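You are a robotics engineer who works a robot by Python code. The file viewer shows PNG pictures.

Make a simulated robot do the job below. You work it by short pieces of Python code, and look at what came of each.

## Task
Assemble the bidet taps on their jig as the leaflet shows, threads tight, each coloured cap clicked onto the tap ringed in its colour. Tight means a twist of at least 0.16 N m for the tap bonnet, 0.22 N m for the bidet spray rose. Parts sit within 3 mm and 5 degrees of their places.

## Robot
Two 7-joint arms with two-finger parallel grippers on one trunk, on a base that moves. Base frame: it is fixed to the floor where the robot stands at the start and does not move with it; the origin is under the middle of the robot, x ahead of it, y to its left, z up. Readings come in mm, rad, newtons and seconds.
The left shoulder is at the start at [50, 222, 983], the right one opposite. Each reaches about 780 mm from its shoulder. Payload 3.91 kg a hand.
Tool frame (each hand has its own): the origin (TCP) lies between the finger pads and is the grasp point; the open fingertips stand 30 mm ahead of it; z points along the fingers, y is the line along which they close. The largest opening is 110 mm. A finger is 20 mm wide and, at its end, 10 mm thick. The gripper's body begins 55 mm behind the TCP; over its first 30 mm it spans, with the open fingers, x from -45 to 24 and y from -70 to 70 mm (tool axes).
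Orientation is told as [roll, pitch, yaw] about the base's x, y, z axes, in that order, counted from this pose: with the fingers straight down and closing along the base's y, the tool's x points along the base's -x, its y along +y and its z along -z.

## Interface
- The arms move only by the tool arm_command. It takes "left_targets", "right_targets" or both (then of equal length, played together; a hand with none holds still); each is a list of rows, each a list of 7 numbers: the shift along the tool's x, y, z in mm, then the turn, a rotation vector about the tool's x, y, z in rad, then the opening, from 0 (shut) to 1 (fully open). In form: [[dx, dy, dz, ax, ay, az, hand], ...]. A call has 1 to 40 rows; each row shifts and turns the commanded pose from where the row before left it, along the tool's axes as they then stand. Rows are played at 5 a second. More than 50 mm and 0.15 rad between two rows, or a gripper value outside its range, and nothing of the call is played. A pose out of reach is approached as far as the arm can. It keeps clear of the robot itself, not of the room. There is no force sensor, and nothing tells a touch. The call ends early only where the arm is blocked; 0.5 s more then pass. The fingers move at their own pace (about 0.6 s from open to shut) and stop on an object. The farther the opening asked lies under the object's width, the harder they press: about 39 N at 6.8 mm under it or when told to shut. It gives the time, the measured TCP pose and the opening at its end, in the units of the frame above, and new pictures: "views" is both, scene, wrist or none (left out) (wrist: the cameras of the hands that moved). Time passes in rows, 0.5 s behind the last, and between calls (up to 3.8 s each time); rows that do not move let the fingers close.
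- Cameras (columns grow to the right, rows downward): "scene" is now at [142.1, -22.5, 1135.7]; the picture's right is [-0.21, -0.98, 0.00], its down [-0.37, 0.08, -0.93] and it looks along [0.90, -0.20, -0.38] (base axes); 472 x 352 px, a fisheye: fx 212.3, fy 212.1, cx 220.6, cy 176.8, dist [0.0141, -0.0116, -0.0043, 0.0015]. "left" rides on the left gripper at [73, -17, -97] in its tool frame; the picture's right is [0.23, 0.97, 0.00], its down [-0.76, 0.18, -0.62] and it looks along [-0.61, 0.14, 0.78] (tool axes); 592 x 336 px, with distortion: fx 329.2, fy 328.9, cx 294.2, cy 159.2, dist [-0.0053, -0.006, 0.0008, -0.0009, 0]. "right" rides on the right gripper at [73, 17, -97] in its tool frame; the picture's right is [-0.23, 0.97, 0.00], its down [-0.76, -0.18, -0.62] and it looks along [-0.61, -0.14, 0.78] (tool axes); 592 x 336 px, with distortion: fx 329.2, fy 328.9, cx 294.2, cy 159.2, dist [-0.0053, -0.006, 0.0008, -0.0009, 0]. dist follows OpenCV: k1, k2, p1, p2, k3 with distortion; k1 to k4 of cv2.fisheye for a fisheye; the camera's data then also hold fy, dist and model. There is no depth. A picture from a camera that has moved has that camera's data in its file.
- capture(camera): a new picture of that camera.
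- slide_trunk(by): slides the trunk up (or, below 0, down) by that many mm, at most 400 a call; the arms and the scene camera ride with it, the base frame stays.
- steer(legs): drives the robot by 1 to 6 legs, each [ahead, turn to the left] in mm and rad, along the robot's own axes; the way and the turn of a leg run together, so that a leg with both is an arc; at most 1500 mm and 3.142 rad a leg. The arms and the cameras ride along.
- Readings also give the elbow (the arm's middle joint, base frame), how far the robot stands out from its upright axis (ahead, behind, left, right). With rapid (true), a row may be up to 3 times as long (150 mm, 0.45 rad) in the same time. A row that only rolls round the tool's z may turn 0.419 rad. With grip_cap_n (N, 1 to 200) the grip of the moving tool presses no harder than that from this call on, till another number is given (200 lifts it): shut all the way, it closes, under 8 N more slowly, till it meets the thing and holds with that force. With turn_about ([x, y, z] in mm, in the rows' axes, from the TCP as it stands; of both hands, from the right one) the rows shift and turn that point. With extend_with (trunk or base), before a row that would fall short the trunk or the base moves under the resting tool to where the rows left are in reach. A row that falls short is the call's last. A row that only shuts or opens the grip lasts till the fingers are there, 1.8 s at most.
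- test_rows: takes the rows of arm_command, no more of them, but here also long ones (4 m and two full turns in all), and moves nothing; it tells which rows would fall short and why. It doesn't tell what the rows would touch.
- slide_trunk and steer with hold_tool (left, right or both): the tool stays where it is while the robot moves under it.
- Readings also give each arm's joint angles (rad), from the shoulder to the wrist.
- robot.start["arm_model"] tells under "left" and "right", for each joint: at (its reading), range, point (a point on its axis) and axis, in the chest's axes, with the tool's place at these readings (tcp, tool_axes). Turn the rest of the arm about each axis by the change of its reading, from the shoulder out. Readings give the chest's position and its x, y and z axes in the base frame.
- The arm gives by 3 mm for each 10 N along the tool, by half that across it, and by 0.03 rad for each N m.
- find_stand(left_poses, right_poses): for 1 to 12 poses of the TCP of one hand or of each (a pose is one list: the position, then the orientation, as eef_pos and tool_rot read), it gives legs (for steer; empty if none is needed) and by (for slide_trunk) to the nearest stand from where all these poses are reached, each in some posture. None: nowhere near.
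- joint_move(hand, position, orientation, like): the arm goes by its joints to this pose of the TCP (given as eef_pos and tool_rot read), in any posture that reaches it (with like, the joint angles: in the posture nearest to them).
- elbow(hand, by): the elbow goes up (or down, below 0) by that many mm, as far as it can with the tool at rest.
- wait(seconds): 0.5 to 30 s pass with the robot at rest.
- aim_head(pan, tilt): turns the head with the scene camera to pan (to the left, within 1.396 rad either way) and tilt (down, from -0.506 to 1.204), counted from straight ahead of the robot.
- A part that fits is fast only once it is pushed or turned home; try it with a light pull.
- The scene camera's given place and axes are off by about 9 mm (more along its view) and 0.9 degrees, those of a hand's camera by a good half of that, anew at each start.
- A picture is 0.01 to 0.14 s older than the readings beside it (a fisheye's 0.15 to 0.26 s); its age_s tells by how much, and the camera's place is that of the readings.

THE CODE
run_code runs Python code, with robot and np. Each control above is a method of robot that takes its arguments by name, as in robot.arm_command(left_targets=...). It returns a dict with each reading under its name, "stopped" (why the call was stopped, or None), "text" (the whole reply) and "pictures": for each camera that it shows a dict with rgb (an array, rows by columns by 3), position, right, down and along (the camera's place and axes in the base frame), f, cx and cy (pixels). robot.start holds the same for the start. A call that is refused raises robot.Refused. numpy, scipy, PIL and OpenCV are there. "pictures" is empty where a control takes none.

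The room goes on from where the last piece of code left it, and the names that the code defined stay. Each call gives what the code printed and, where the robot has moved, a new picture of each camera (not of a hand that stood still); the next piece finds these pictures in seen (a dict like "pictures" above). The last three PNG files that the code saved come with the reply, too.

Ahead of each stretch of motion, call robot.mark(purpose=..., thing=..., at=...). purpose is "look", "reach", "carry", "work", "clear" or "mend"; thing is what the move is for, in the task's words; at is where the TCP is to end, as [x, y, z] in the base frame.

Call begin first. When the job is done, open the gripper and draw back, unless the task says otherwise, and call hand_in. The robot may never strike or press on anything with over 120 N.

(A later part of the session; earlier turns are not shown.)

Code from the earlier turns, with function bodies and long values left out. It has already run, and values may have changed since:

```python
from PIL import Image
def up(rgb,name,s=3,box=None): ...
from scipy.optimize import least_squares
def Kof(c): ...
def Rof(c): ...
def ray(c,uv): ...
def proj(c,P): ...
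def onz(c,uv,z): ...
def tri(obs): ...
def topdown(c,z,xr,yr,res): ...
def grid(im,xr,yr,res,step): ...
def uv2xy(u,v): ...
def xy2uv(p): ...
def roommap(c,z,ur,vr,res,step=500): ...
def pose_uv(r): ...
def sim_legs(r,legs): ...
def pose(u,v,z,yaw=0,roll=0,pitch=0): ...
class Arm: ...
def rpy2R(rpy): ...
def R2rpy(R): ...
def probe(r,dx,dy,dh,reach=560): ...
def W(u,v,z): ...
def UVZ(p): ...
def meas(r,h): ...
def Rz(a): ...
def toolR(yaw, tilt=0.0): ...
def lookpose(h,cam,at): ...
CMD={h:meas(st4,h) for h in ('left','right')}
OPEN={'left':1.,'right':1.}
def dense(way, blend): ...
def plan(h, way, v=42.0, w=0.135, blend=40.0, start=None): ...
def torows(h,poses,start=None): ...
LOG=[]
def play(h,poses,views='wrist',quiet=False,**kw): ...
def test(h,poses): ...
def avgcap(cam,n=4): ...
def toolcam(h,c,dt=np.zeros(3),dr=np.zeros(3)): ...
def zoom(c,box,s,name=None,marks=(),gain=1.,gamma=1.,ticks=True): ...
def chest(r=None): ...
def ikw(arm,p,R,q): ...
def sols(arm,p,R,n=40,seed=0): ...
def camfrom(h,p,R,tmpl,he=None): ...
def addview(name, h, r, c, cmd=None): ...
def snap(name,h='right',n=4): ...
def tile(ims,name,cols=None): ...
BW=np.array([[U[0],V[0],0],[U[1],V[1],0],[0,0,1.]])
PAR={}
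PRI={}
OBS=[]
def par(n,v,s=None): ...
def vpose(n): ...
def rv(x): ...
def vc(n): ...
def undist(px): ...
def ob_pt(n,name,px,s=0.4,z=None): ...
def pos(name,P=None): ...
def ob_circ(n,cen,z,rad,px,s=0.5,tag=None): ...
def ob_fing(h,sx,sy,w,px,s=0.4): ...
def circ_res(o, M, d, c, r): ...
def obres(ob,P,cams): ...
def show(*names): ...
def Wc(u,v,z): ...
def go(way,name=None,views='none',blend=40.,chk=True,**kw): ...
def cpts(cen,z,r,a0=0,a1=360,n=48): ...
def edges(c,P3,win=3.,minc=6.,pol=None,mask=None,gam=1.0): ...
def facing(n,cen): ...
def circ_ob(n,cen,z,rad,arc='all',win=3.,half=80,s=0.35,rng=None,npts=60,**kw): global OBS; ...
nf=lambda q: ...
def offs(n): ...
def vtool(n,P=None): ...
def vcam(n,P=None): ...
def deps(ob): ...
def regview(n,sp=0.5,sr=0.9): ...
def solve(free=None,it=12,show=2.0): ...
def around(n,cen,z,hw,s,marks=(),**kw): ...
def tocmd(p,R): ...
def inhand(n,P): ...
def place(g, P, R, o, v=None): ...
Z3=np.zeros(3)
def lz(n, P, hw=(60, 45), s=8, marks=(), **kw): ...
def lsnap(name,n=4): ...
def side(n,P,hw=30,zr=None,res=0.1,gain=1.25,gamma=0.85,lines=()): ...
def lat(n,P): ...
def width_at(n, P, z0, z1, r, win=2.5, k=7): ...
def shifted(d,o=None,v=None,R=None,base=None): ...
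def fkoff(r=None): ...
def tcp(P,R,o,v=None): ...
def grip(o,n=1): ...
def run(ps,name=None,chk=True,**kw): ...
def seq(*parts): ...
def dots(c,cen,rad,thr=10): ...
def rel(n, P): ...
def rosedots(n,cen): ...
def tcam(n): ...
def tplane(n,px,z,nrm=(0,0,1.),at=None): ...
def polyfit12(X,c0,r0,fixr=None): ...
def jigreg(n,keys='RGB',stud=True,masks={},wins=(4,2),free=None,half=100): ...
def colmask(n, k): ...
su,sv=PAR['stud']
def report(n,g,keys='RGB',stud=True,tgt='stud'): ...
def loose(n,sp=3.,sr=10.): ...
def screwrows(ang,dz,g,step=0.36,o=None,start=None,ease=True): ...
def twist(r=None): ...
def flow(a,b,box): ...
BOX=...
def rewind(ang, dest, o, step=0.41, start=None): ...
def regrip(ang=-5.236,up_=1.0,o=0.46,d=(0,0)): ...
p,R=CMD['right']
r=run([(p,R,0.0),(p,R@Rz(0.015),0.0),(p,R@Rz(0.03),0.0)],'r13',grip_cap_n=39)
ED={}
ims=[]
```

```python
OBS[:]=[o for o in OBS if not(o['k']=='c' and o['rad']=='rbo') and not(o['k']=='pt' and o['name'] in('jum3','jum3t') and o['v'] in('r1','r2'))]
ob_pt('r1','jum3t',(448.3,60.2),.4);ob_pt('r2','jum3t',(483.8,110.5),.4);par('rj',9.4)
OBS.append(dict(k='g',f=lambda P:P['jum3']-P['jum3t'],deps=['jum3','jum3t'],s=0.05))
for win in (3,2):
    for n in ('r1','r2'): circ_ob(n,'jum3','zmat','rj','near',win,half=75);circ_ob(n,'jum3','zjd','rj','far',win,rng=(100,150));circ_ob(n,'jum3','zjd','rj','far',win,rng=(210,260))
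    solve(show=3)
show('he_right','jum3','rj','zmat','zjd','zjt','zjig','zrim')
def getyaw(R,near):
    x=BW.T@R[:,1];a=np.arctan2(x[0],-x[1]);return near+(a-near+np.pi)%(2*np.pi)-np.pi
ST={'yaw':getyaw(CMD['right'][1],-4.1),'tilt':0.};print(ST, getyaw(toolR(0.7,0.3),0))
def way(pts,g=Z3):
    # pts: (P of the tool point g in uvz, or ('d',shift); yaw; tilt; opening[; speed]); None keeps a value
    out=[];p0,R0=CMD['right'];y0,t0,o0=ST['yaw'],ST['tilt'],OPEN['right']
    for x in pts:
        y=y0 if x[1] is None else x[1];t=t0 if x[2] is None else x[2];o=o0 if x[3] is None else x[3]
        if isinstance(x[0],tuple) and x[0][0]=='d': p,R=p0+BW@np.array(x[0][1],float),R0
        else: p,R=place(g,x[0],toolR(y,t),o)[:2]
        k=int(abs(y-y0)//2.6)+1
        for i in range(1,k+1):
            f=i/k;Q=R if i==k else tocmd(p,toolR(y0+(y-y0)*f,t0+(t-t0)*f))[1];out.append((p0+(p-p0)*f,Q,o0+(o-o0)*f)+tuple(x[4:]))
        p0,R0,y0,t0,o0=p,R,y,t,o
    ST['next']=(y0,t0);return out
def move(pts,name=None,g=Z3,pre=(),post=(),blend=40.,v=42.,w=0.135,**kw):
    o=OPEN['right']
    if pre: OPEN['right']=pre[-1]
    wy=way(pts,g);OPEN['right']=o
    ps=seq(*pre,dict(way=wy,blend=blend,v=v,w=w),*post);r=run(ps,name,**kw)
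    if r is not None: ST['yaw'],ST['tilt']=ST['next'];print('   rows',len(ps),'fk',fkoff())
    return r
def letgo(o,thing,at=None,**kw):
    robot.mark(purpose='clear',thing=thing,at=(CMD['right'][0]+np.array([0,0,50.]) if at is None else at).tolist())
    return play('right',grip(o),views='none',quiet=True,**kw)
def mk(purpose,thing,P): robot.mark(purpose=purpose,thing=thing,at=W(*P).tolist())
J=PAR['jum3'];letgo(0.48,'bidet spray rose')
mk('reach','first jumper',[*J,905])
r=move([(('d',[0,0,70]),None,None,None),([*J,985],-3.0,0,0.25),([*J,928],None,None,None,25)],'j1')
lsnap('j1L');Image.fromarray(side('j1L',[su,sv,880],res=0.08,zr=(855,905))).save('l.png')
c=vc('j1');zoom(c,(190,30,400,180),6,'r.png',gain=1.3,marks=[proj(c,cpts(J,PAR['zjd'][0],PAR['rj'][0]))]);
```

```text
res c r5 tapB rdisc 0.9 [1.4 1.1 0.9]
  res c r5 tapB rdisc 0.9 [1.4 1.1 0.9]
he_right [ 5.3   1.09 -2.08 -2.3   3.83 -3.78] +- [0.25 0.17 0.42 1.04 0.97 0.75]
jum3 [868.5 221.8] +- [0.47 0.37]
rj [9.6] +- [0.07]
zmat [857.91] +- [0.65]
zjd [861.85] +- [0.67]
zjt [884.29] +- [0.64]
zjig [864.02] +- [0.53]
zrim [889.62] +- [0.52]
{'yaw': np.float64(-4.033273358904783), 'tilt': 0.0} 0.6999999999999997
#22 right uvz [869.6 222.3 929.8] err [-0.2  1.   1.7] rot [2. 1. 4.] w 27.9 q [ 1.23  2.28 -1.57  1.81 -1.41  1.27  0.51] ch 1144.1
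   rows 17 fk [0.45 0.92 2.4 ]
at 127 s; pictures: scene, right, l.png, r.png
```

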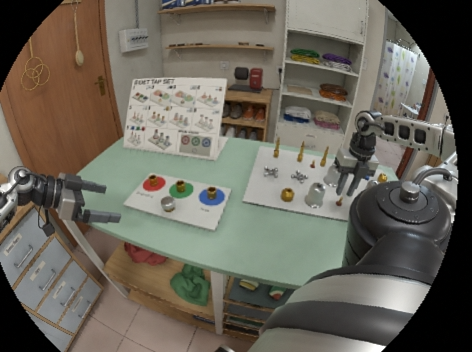

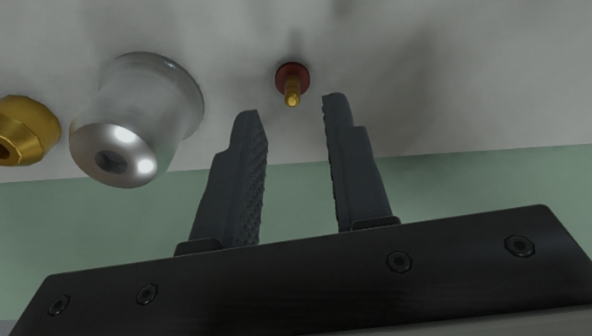

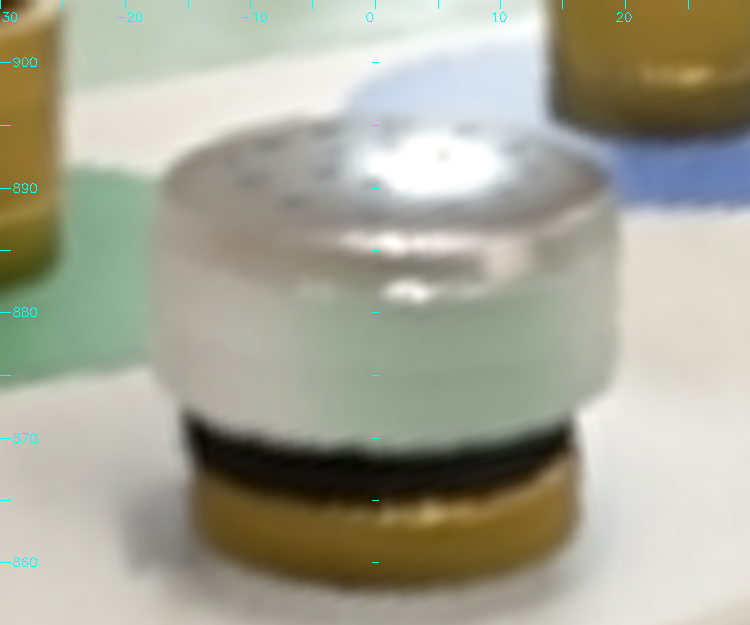

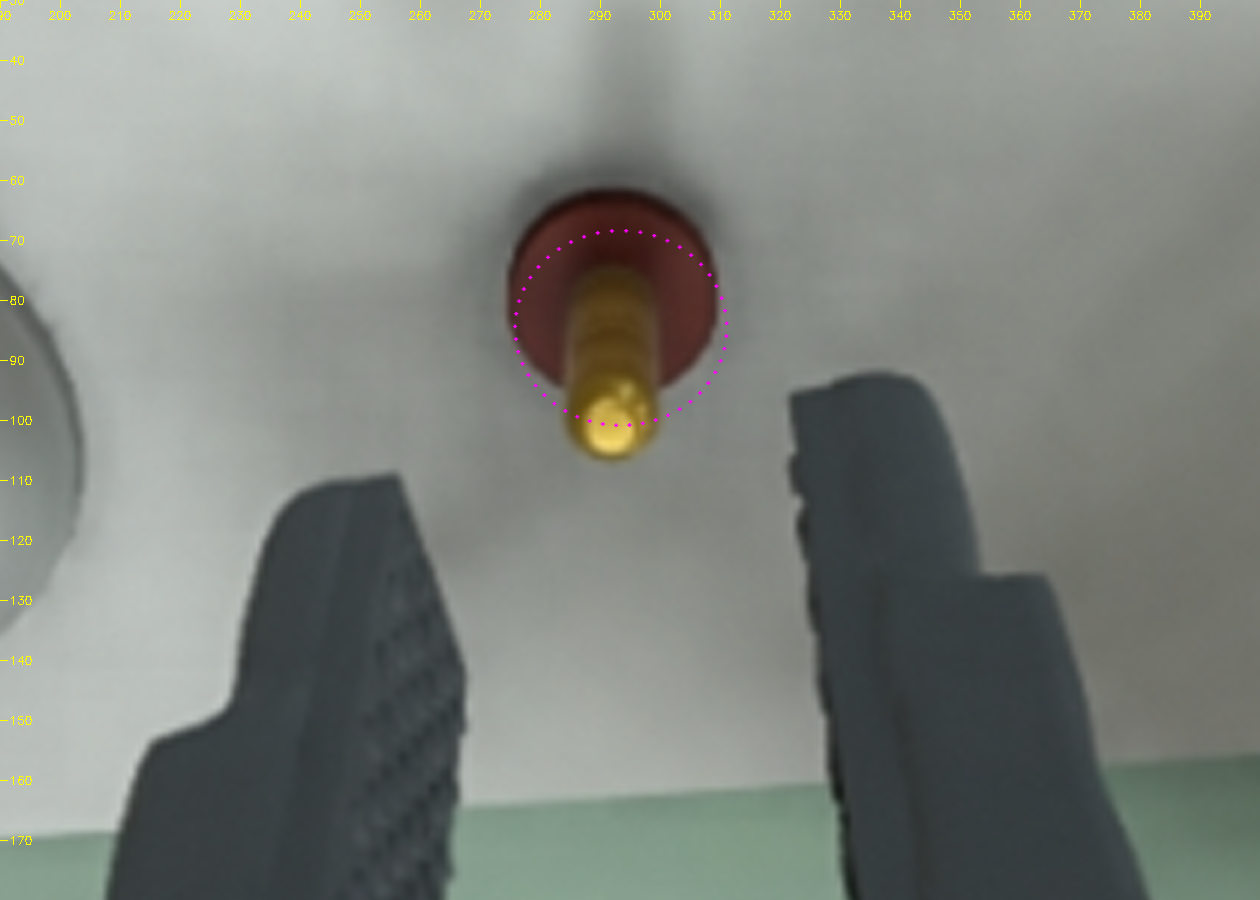

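```python
regview('j1',0.8,1.5)
ob_pt('j1','jum3t',(291.7,100.8),.4);solve(['e_j1','jum3','jum3t'])
def jumfit(n,name,wins=(3,2),free=None):
    for win in wins:
        e=[circ_ob(n,name,'zmat','rj','near',win,half=75),circ_ob(n,name,'zjd','rj','far',win,rng=(100,145)),circ_ob(n,name,'zjd','rj','far',win,rng=(215,260))]
        solve(free,show=3)
    return e
e=jumfit('j1','jum3')
ob_pt('j1','shr3',(110.5,161.5),0.8)
e+=[circ_ob('j1','bonC','zbon','rbh','all',2.5,s=0.6)]
solve(show=3)
show('he_right','E','e_j1','e_r1','e_r2','jum3','rj','zmat','zjd','zjt','zjig','zshr','shr3');print(inhand('j1',pos('jum3t')))
zoom(vc('j1'),(0,30,400,200),4,'r.png',gain=1.3,marks=[x for x in e if len(x)]+[(proj(vc('j1'),BW@pos('shr3')),(0,255,0))]);
```

```text
res c r5 tapB rdisc 0.91 [1.4 1.1 0.9]
  res c r5 tapB rdisc 0.91 [1.4 1.1 0.9]
he_right [ 5.21  1.05 -1.9  -2.43  3.99 -3.66] +- [0.23 0.16 0.4  1.01 0.94 0.72]
E [-0.37  0.73  0.43 -0.98  1.34  2.03] +- [0.33 0.32 0.33 0.51 0.56 0.53]
e_j1 [ 1.12  0.26  1.33  0.42 -0.18  2.88] +- [0.41 0.34 0.39 1.05 1.07 1.07]
e_r1 [-0.92  0.32  0.58  0.44  0.62  0.09] +- [0.29 0.28 0.33 0.77 0.79 0.75]
e_r2 [ 0.21 -0.61 -0.26  0.84 -0.06 -0.63] +- [0.3  0.27 0.3  0.81 0.77 0.77]
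jum3 [868.1  221.76] +- [0.38 0.34]
rj [9.64] +- [0.06]
zmat [857.4] +- [0.59]
zjd [861.31] +- [0.59]
zjt [883.79] +- [0.58]
zjig [863.86] +- [0.51]
zshr [914.63] +- [0.61]
shr3 [874.69 140.37] +- [0.42 0.4 ]
[ 1.626 -0.453 45.661]
at 127 s; pictures: r.png
```

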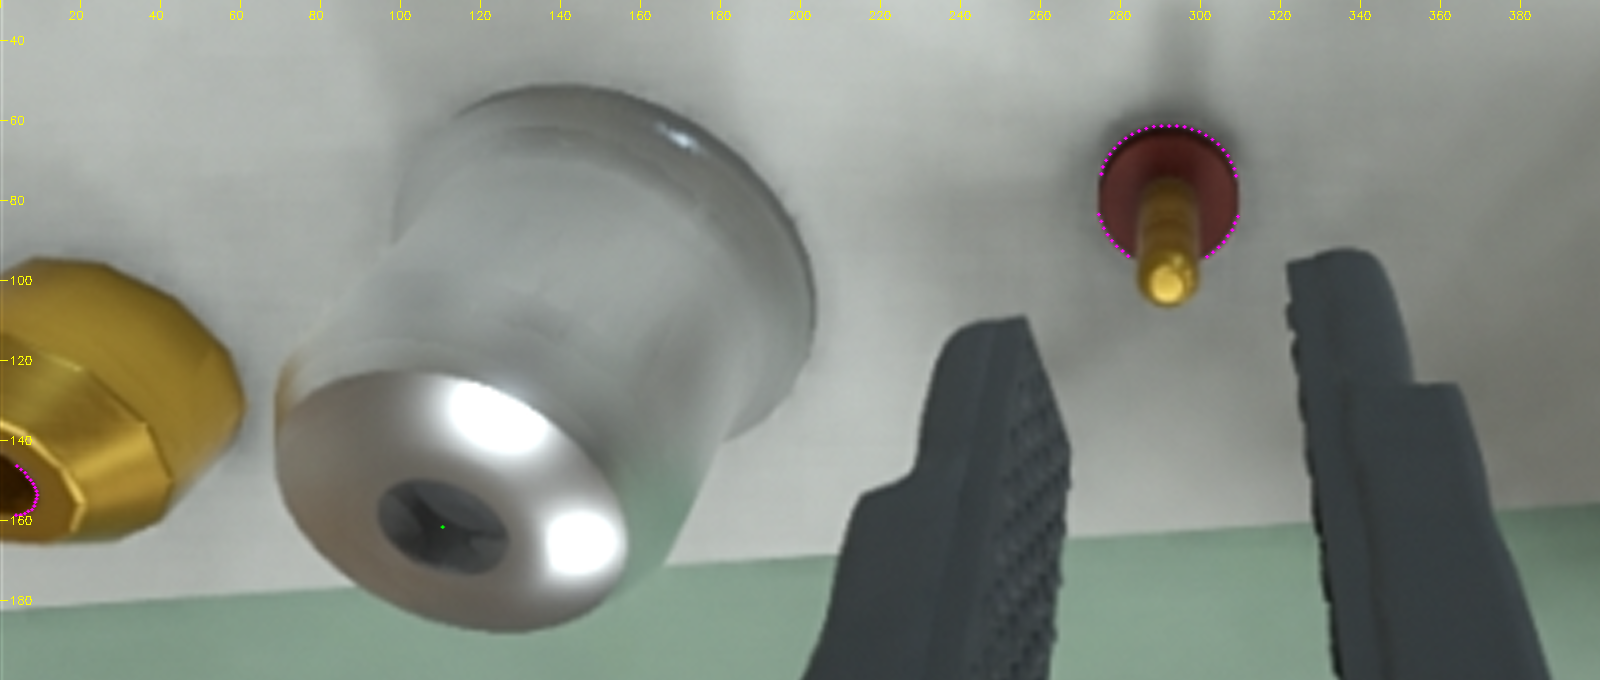

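```python
J=PAR['jum3'];mk('reach','first jumper',[*J,906])
d=rel('j1',[*J,906.2]);print(d)
r=move([(('d',d*[0.8,0.8,0.5]),None,None,0.2,20),(('d',d*[0,0,0.5]),None,None,0.16,15)],'j2',post=(0.0,),grip_cap_n=15)
def tcirc(n,cen,r,a0=-70,a1=70,win=3.,up=np.array([0,0,-1.]),npts=30,**kw):
    # edge points of a circle fixed in the hand; angles counted from the side facing the camera
    e1=np.array([1.,0,0]);e1=e1-up*(e1@up);e1/=np.linalg.norm(e1);e2=np.cross(e1,up)
    o=tcam(n)['position']-cen;f=np.arctan2(o@e2,o@e1);a=f+np.radians(np.linspace(a0,a1,npts))
    return edges(tcam(n),cen+r*(np.cos(a)[:,None]*e1+np.sin(a)[:,None]*e2),win,**kw)
def tfit(n,arcs,x0,up=np.array([0,0,-1.]),freez=False,wins=(3,2),**kw):
    # arcs: (height above the point, radius, a0, a1); fits the point's place in the hand
    x=np.array(x0,float);e1=np.array([1.,0,0]);e1=e1-up*(e1@up);e1/=np.linalg.norm(e1);e2=np.cross(e1,up);c=tcam(n)
    for win in wins:
        Es=[tcirc(n,x+h*up,r,a0,a1,win,up,**kw) for h,r,a0,a1 in arcs]
        def f(y):
            X=x+y[0]*e1+y[1]*e2+(y[2]*up if freez else 0);out=[]
            for e,(h,r,_,_) in zip(Es,arcs):
                if len(e): out.append(np.linalg.norm(tplane(n,e,0,up,X+h*up)-(X+h*up),axis=1)-r)
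            return np.r_[np.concatenate(out),y[2]*0.01]
        s=least_squares(f,np.zeros(3),loss='cauchy',f_scale=0.15);x=x+s.x[0]*e1+s.x[1]*e2+(s.x[2]*up if freez else 0)
    return x,round(float(np.median(np.abs(s.fun))),3),[e for e in Es if len(e)]
regview('j2',0.8,1.5);ob_pt('j2','shr3',(0,0),1) if False else None
rj=PAR['rj'][0];JARC=[(0,rj,-70,70)]
gj,res,e=tfit('j2',JARC,[0,0,49.],wins=(4,2));print(gj,res)
zoom(vc('j2'),(220,40,370,160),7,'r.png',gain=1.5,marks=e);
```

```text
[ -1.544  -0.668 -23.254]
#23 right uvz [867.8 222.3 904.1] err [-0.8  1.5 -0.7] rot [ 2. -1.  4.] w 6.9 q [ 1.23  2.25 -1.65  1.79 -1.43  1.2   0.52] ch 1144.1
   rows 4 fk [-0.74  0.49  1.07]
[-1.673 -0.058 49.   ] 0.051
at 129 s; pictures: scene, right, r.png
```

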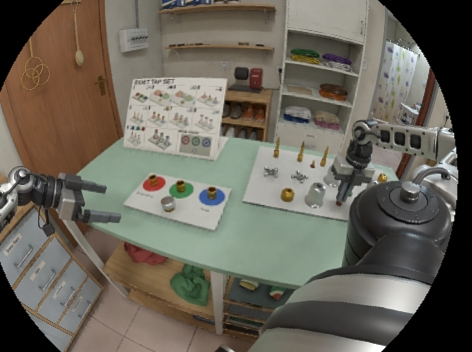

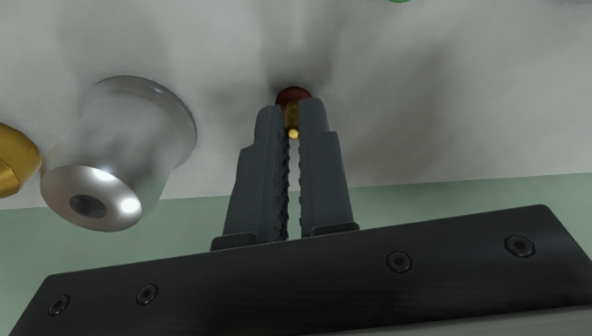

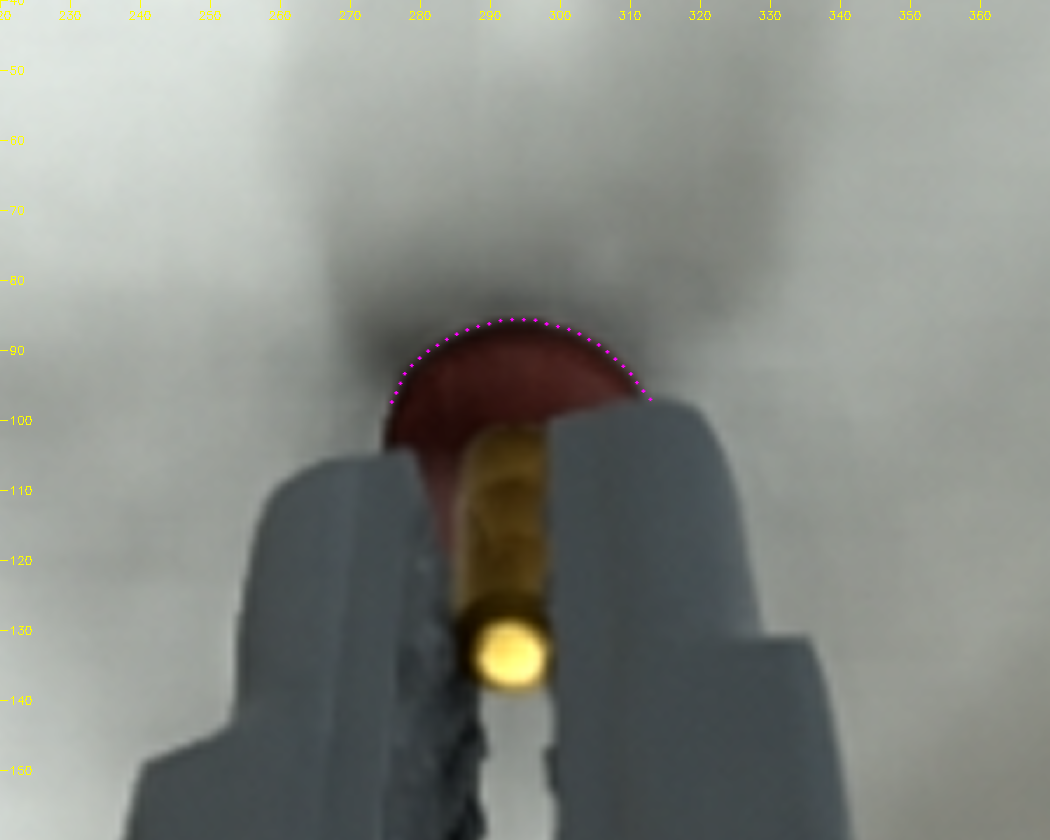

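```python
for z in (47,48,49,50): print(z,tfit('j2',JARC,[-1.5,0,z])[0],tplane('j2',(293.1,133.4),z-26.4))
gj=tfit('j2',JARC,[-1.5,0,48.5])[0]
YT={'R':-1.77,'G':-2.05,'B':-2.26}
def lreg(n):
    # small drift of the resting side camera, from the red ring and the green one
    for win in (2.5,1.5):
        for k in 'RGB': circ_ob(n,'tap'+k,'zjig','rdisc','near',win,half=110,npts=90,mask=colmaskL(n,k))
        solve(['e_'+n],show=9)
    OBS[:]=[o for o in OBS if o.get('v')!=n]
def colmaskL(n,k): return None
T=PAR['tapR'];mk('carry','first jumper',[*T,921])
r=move([(('d',[0,0,75]),None,None,None),([*T,945],YT['R'],0,None),([*T,894.5],None,None,None,20)],'j3',g=gj)
def hover(n,k,g,keys=None,zr=None,hw=25):
    regview(n,1.5,3.);PRI['e_'+n]=(np.zeros(6),np.array([1.2]*3+[2,2,6.]))
    ed=jigreg(n,keys or 'RGB',False,half=150);p_,R_=vtool(n);wp=UVZ(p_+R_@g);T=PAR['tap'+k];lsnap(n+'L');lreg(n+'L')
    off=wp[:2]-T;rt=lat(n+'L',T);print(n,'part',wp.round(2),'off',off.round(2),'lateral %.2f depth %.2f'%(off@rt,off@[-rt[1],rt[0]]),'| e',(BW.T@PAR['e_'+n][:3]).round(2),PAR['e_'+n][3:].round(1),[len(e) for e in ed])
    return wp,ed
g2,res,e=tfit('j3',JARC,gj);print(g2,res)
wp,ed=hover('j3','R',g2)
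print('side: body',width_at('j3L',T,877,886,12.9),'disc',width_at('j3L',T,wp[2]+1,wp[2]+3,9.6),'pin',width_at('j3L',T,wp[2]+8,wp[2]+12,3.7))
Image.fromarray(side('j3L',[*T,890],hw=25,res=0.06,zr=(865,925))).save('l.png')
zoom(vc('j3'),(170,0,430,200),5,'r.png',gain=1.3,marks=e+ed+[(proj(vc('j3'),cpts(T,PAR['zrim'][0],PAR['rbi'][0])),(0,255,255))]);
```

```text
47 [-0.745  0.174 47.   ] [[-0.794 -0.268 20.6  ]]
48 [-1.211  0.057 48.   ] [[-1.455 -0.422 21.6  ]]
49 [-1.674 -0.055 49.   ] [[-2.117 -0.575 22.6  ]]
50 [-2.137 -0.169 50.   ] [[-2.778 -0.728 23.6  ]]
#24 right uvz [ 941.6 -339.6  944.5] err [-1.1  0.1  2.2] rot [-1. -0. -2.] w 6.8 q [ 1.39  0.54 -1.15  0.82 -1.91  1.7   0.  ] ch 1145.0
   rows 19 fk [-1.85  0.58  2.45]
[-1.235  0.363 48.5  ] 0.083
j3 part [ 941.03 -337.67  895.9 ] off [-1.84 -0.07] lateral -0.44 depth 1.78 | e [-1.44 -0.01  1.4 ] [-0.2 -1.5  2. ] [69, 43]
side: body (np.float64(0.09), np.float64(13.19)) disc (np.float64(-1.13), np.float64(9.13)) pin (np.float64(-1.35), np.float64(3.7))
at 133 s; pictures: scene, right, l.png, r.png
```

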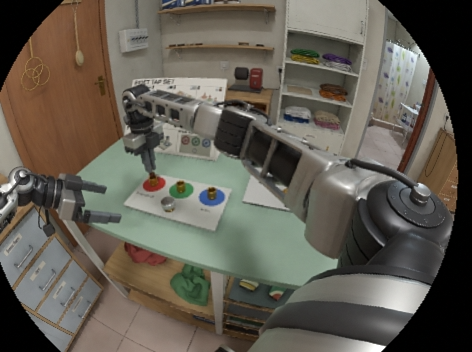

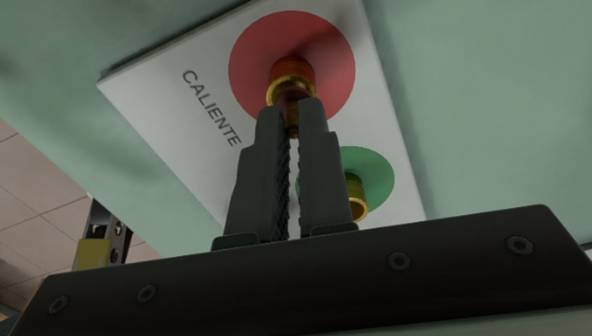

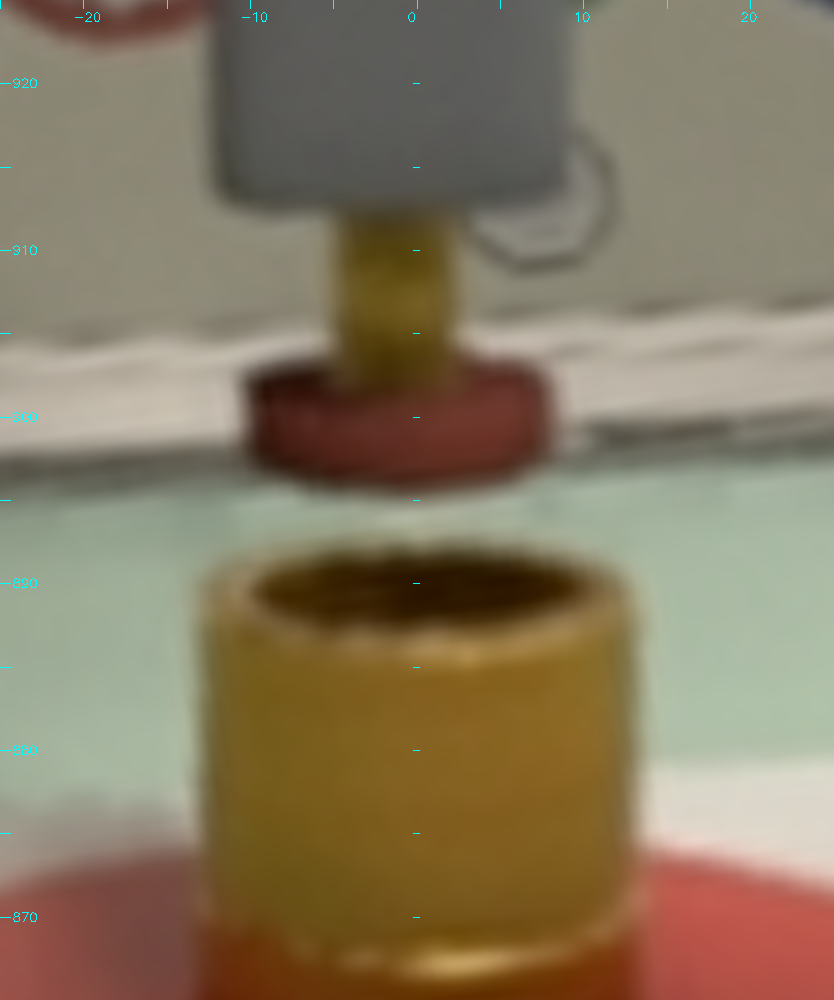

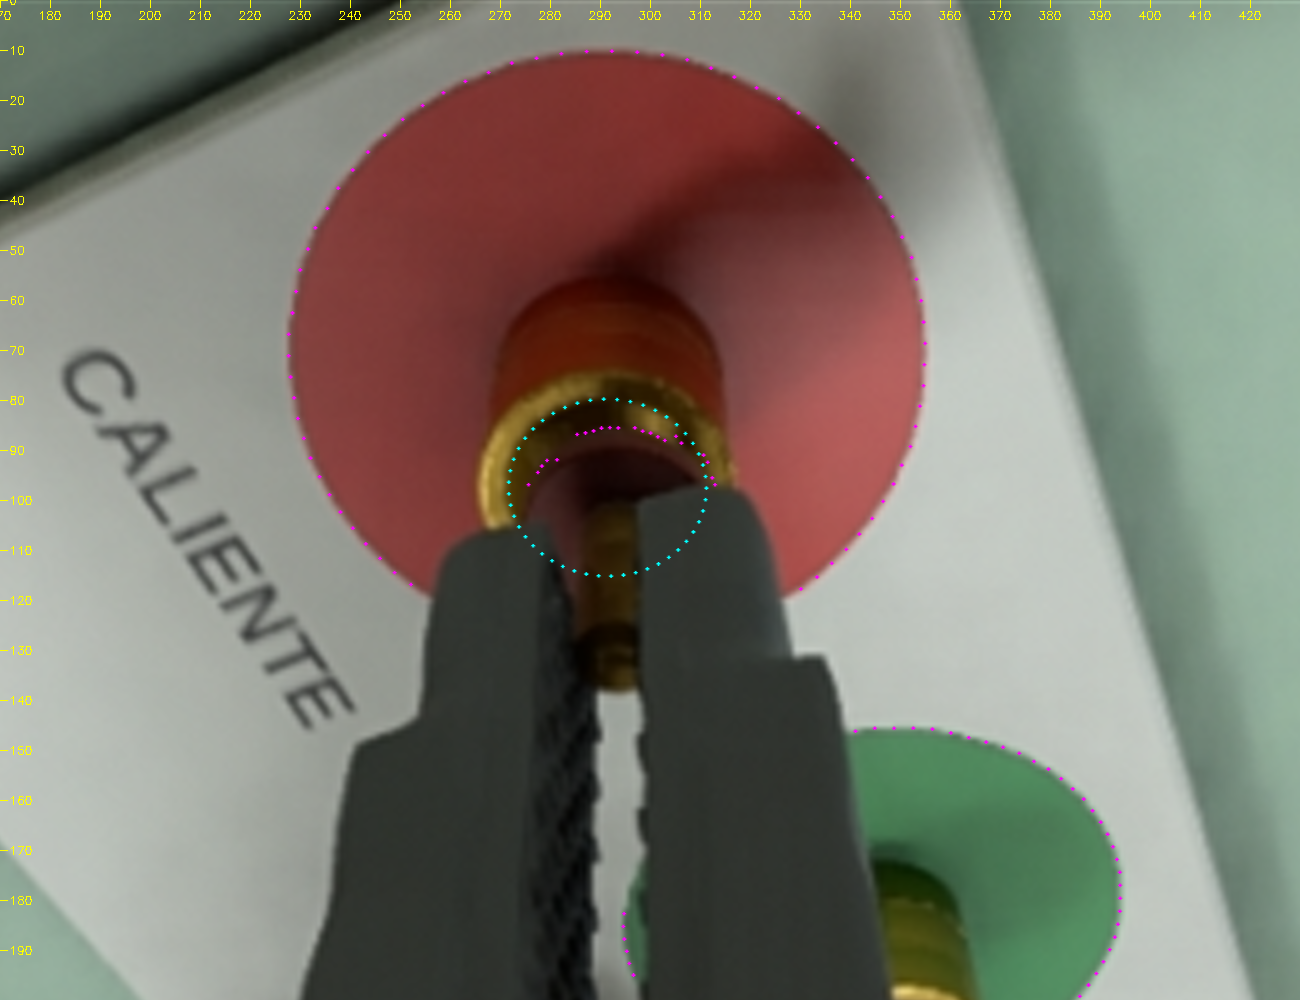

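```python
gj=np.array([-0.65,0.15,46.9])
r=move([(('d',[1.85,0.8,-5.5]),None,None,None,5)],'j4')
wp,ed=hover('j4','R',gj)
print('side: body',width_at('j4L',T,877,886,12.9),'disc',width_at('j4L',T,wp[2]+1,wp[2]+3,9.3),'pin',width_at('j4L',T,wp[2]+8,wp[2]+12,3.7))
Image.fromarray(side('j4L',[*T,890],hw=25,res=0.06,zr=(865,925))).save('l.png')
```

```text
#25 right uvz [ 942.9 -339.4  937.6] err [-1.5 -0.4  0.8] rot [-1.  1. -1.] w 6.8 q [ 1.38  0.54 -1.15  0.83 -1.91  1.69  0.01] ch 1145.0
   rows 2 fk [-1.77  0.13  1.67]
j4 part [ 942.55 -338.19  891.87] off [-0.32 -0.59] lateral -0.64 depth 0.20 | e [-1.85 -0.68  1.28] [-0.3 -0.9  3. ] [70, 39]
side: body (np.float64(0.06), np.float64(13.18)) disc (np.float64(-0.61), np.float64(9.41)) pin (np.float64(-0.81), np.float64(3.63))
at 134 s; pictures: scene, right, l.png
```

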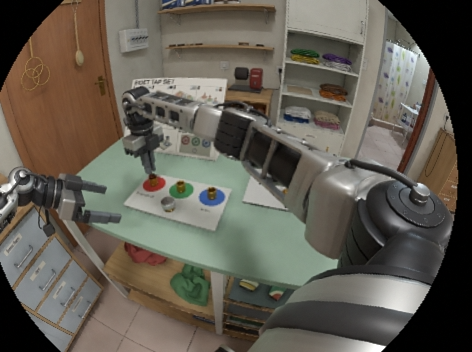

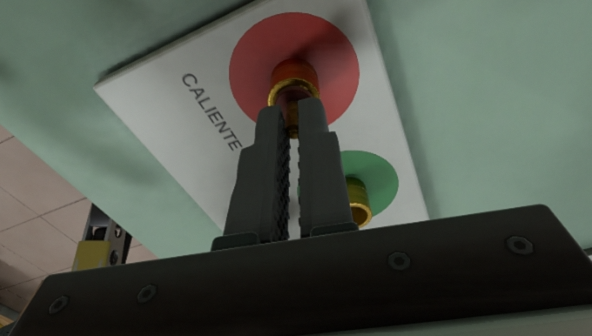

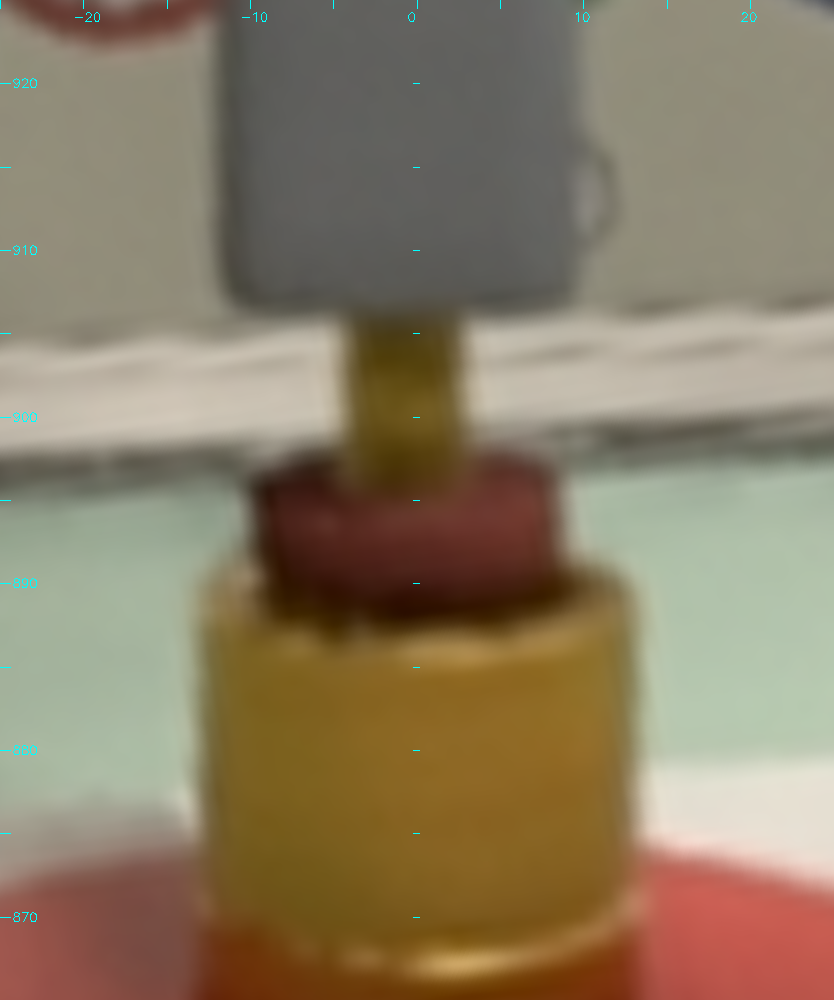

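```python
r=move([(('d',[0.35,0.65,-1.5]),None,None,None,2),(('d',[0,0,-17.0]),None,None,None,6)],'j5',blend=0.5)
wp,ed=hover('j5','R',gj)
Image.fromarray(side('j5L',[*T,890],hw=25,res=0.08,zr=(865,925))).save('l.png')
tile([zoom(vc(n),(250,70,340,160),7,gain=1.6) for n in ('j4','j5')],'r.png')
```

```text
#26 right uvz [ 943.8 -337.2  919.7] err [-1.   1.1  1.4] rot [-1.  3. -1.] w 6.8 q [ 1.34  0.54 -1.15  0.83 -1.92  1.66  0.01] ch 1145.0
   rows 4 fk [-1.27  0.86  1.54]
j5 part [ 943.66 -336.63  874.51] off [0.79 0.97] lateral 1.11 depth -0.58 | e [-1.06  0.3   2.41] [-0.3  0.1  3.2] [69, 35]
at 135 s; pictures: scene, right, l.png, r.png
```

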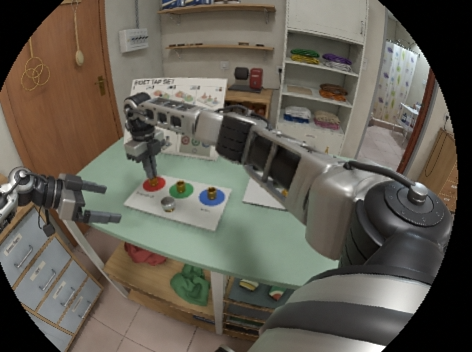

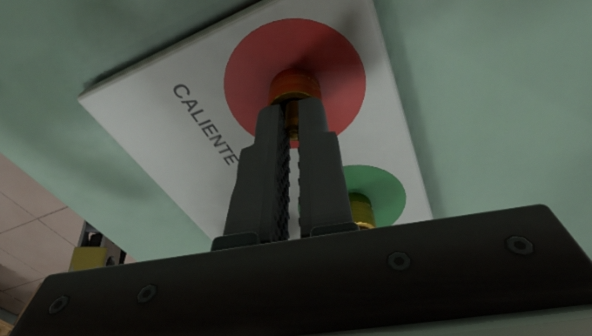

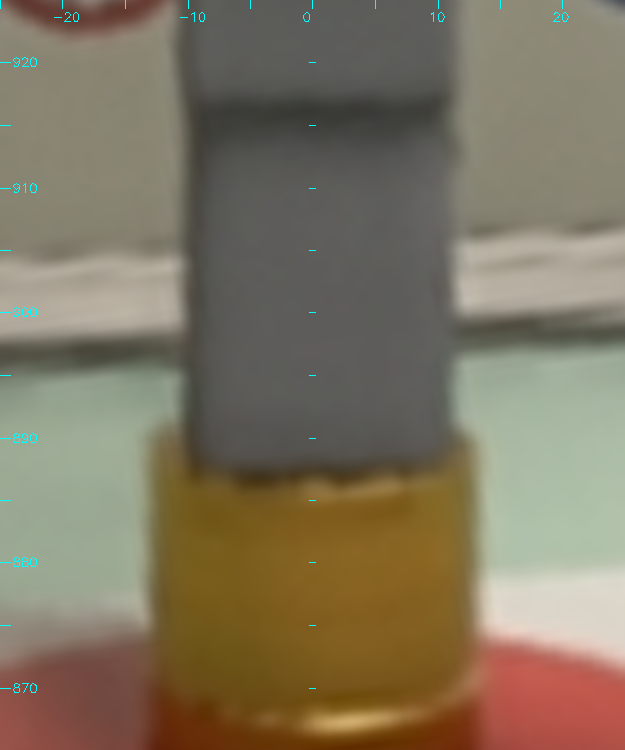

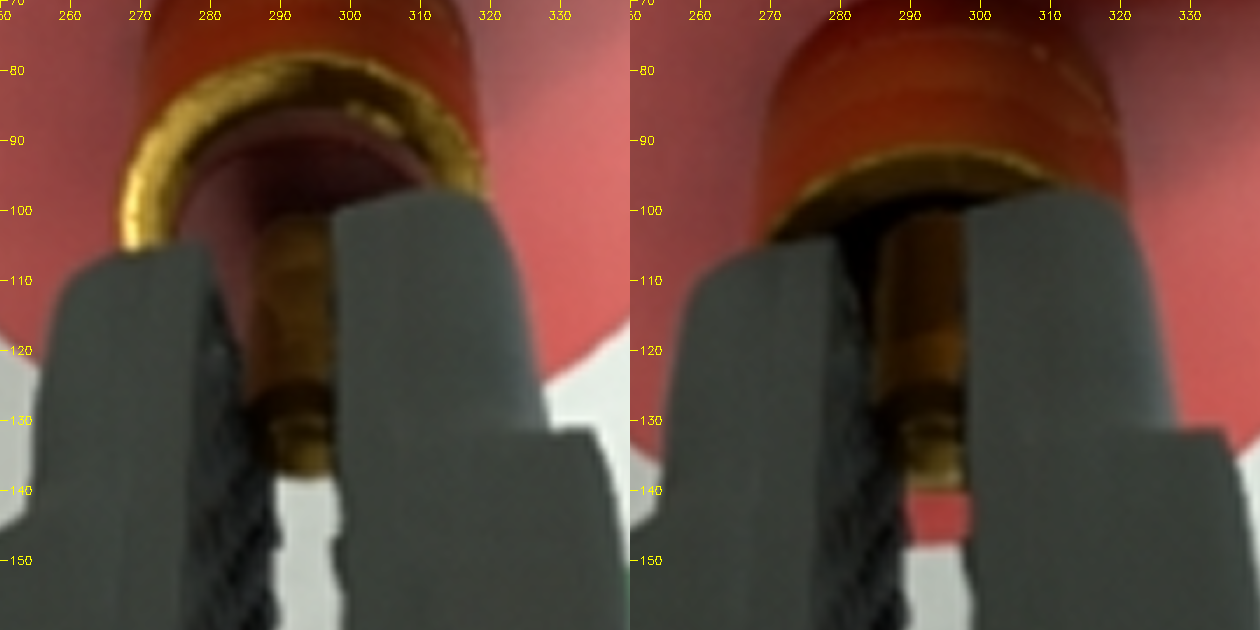

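```python
letgo(0.14,'first jumper');PAR['jum2'][:]=(PAR['jum2']+PAR['jum2t'])/2;J=PAR['jum2'];print(J)
OBS.append(dict(k='g',f=lambda P:P['jum2']-P['jum2t'],deps=['jum2','jum2t'],s=0.05))
mk('reach','second jumper',[*J,906])
r=move([(('d',[0,0,85]),None,None,None),([J[0]+8,J[1],1015],-1.6,0,0.22),([J[0],J[1],932],None,None,None,25)],'j6',blend=35)
lsnap('j6L');Image.fromarray(side('j6L',[*PAR['tapR'],890],hw=25,res=0.1,zr=(865,915))).save('l.png')
if r: c=vc('j6');zoom(c,(100,0,500,260),4,'r.png',gain=1.3,marks=[proj(c,cpts(J,PAR['zjd'][0],PAR['rj'][0]))]);
```

```text
[688.166 146.435]
#28 right uvz [686.3 146.  933.5] err [-2.9 -0.2  1.8] rot [-6. -1.  1.] w 23.6 q [ 1.06  1.54 -1.13  0.72 -1.53  1.51 -1.22] ch 1145.0
   rows 20 fk [-1.82  0.75  2.45]
at 140 s; pictures: scene, right, l.png, r.png
```

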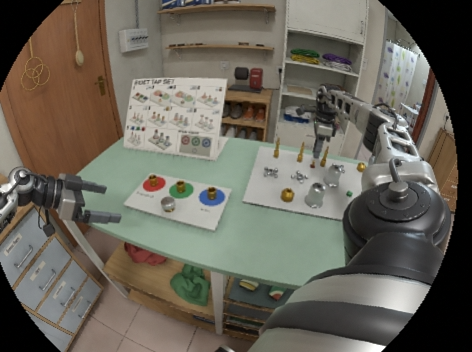

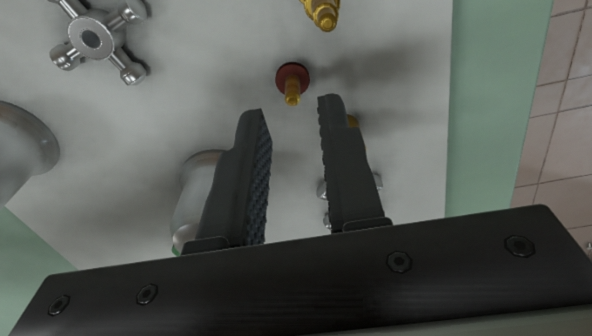

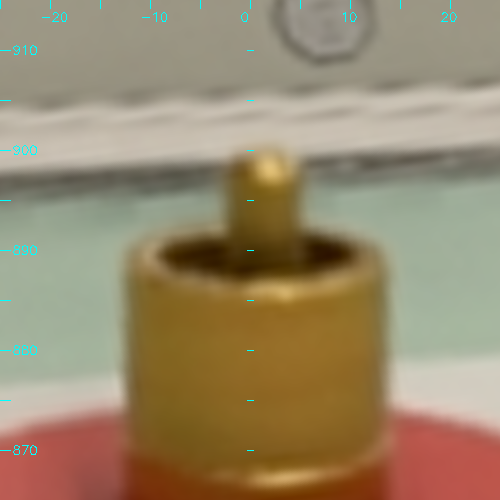

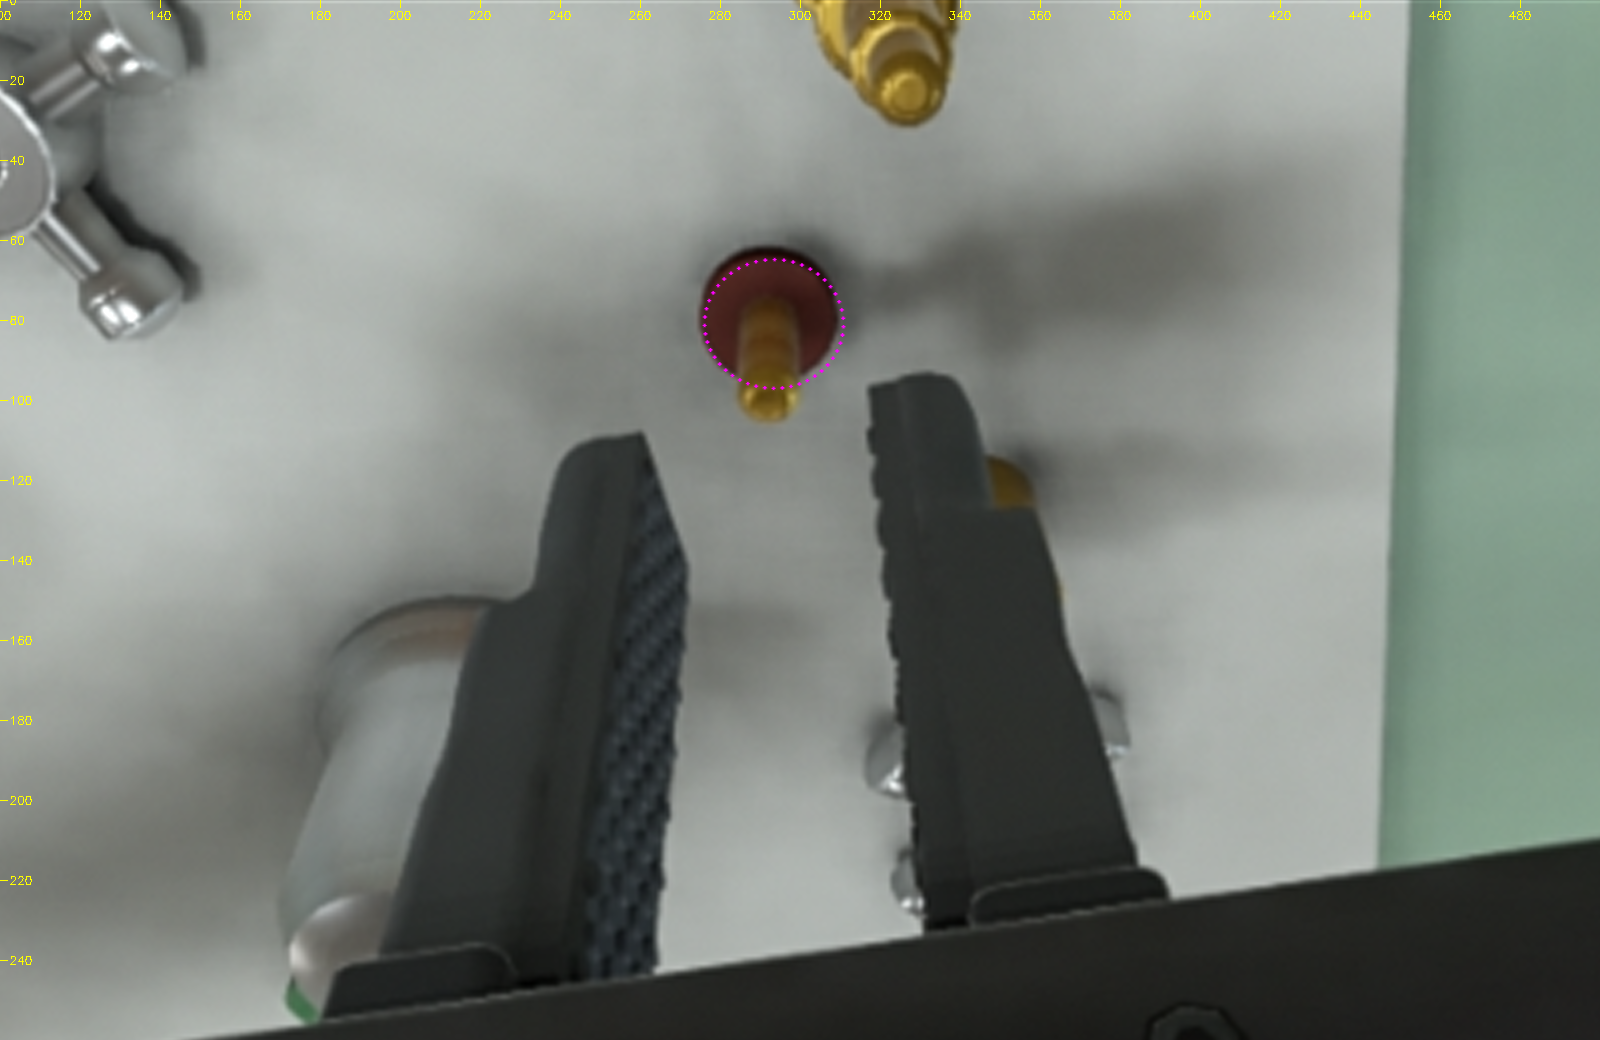

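```python
regview('j6',1.2,2.5);ob_pt('j6','jum2t',(291.9,99.8),.5);ob_pt('j6','sp2',(327.3,22.3),.5);ob_pt('j6','han2',(90.8,39.3),.7)
e=jumfit('j6','jum2',free=['e_j6','jum2','jum2t','sp2','han2','zsp','zhan']);show('e_j6','jum2','sp2','zsp','zhan');print(inhand('j6',pos('jum2t')))
J=PAR['jum2'];d=rel('j6',[*J,906.0]);print(d)
r=move([(('d',d*[0.8,0.8,0.5]),None,None,0.18,20),(('d',d*[0,0,0.5]),None,None,0.16,15)],'j7',post=(0.0,))
for z in (47,48,49,50): print(z,tfit('j7',JARC,[0,0,z],wins=(4,2))[:2])
zoom(vc('j7'),(220,40,370,160),7,'r.png',gain=1.5);
```

```text
e_j6 [-0.56  0.06  1.78 -3.74 -1.32  2.41] +- [0.4  0.29 0.48 1.26 1.23 1.23]
jum2 [688.16 146.5 ] +- [0.38 0.28]
sp2 [665.04  97.06] +- [0.42 0.29]
zsp [938.98] +- [0.42]
zhan [870.91] +- [0.25]
[-0.131 -0.725 49.981]
[  0.54    0.183 -27.776]
#29 right uvz [688.9 146.  906.1] err [-0.7 -0.3  2.2] rot [-4.  0. -1.] w 6.5 q [ 0.98  1.53 -1.17  0.72 -1.44  1.42 -1.23] ch 1145.0
   rows 4 fk [-1.18  0.37  2.73]
47 (array([ 0.715,  0.394, 47.   ]), 0.026)
48 (array([ 0.259,  0.279, 48.   ]), 0.022)
49 (array([-0.195,  0.165, 49.   ]), 0.026)
50 (array([-0.654,  0.063, 50.   ]), 0.027)
at 142 s; pictures: scene, right, r.png
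```

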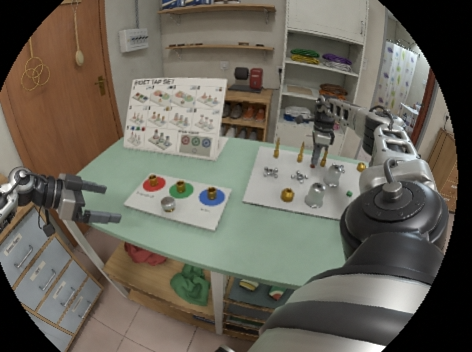

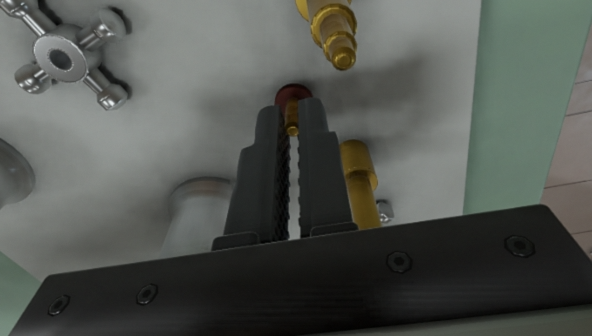

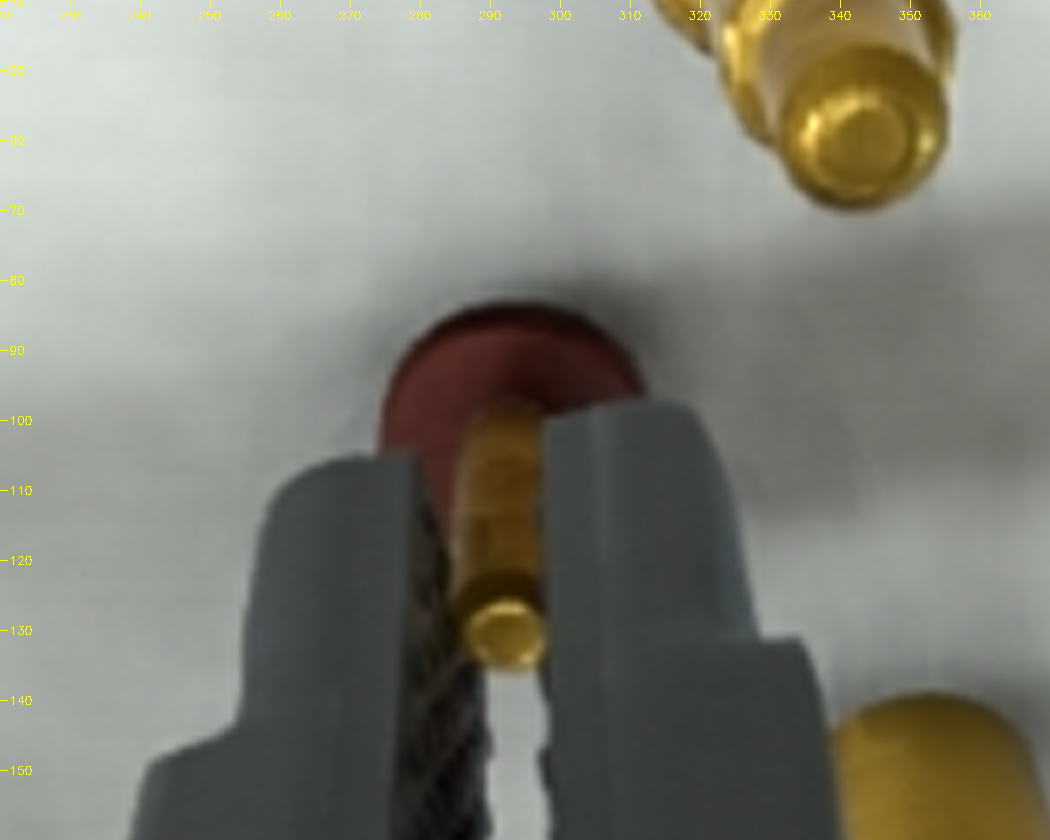

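```python
gj=np.array([0.0,0.2,48.5]);T=PAR['tapG'];mk('carry','second jumper',[*T,921])
r=move([(('d',[0,0,70]),None,None,None),([*T,935],YT['G'],0,None),([*T,892.5],None,None,None,20)],'j8',g=gj,blend=30)
wp,ed=hover('j8','G',gj)
print('side: body',width_at('j8L',T,877,886,12.9),'disc',width_at('j8L',T,wp[2]+1,wp[2]+3,9.3),'pin',width_at('j8L',T,wp[2]+8,wp[2]+12,3.7))
Image.fromarray(side('j8L',[*T,890],hw=25,res=0.06,zr=(865,925))).save('l.png')
```

```text
#30 right uvz [ 941.7 -242.7  940.2] err [-2.   1.  -0.2] rot [-3.  3.  1.] w 6.5 q [ 1.28  0.93 -1.15  1.39 -1.78  1.71  0.47] ch 1141.5
   rows 16 fk [-3.3   0.86 -0.7 ]
j8 part [ 941.05 -241.91  892.01] off [-2.3   0.89] lateral -0.29 depth 2.45 | e [-2.18  0.86 -0.49] [-2.5  0.4  4.5] [13, 70, 45]
side: body (np.float64(0.1), np.float64(13.22)) disc (np.float64(-0.85), np.float64(9.11)) pin (np.float64(-0.73), np.float64(3.65))
at 146 s; pictures: scene, right, l.png
```

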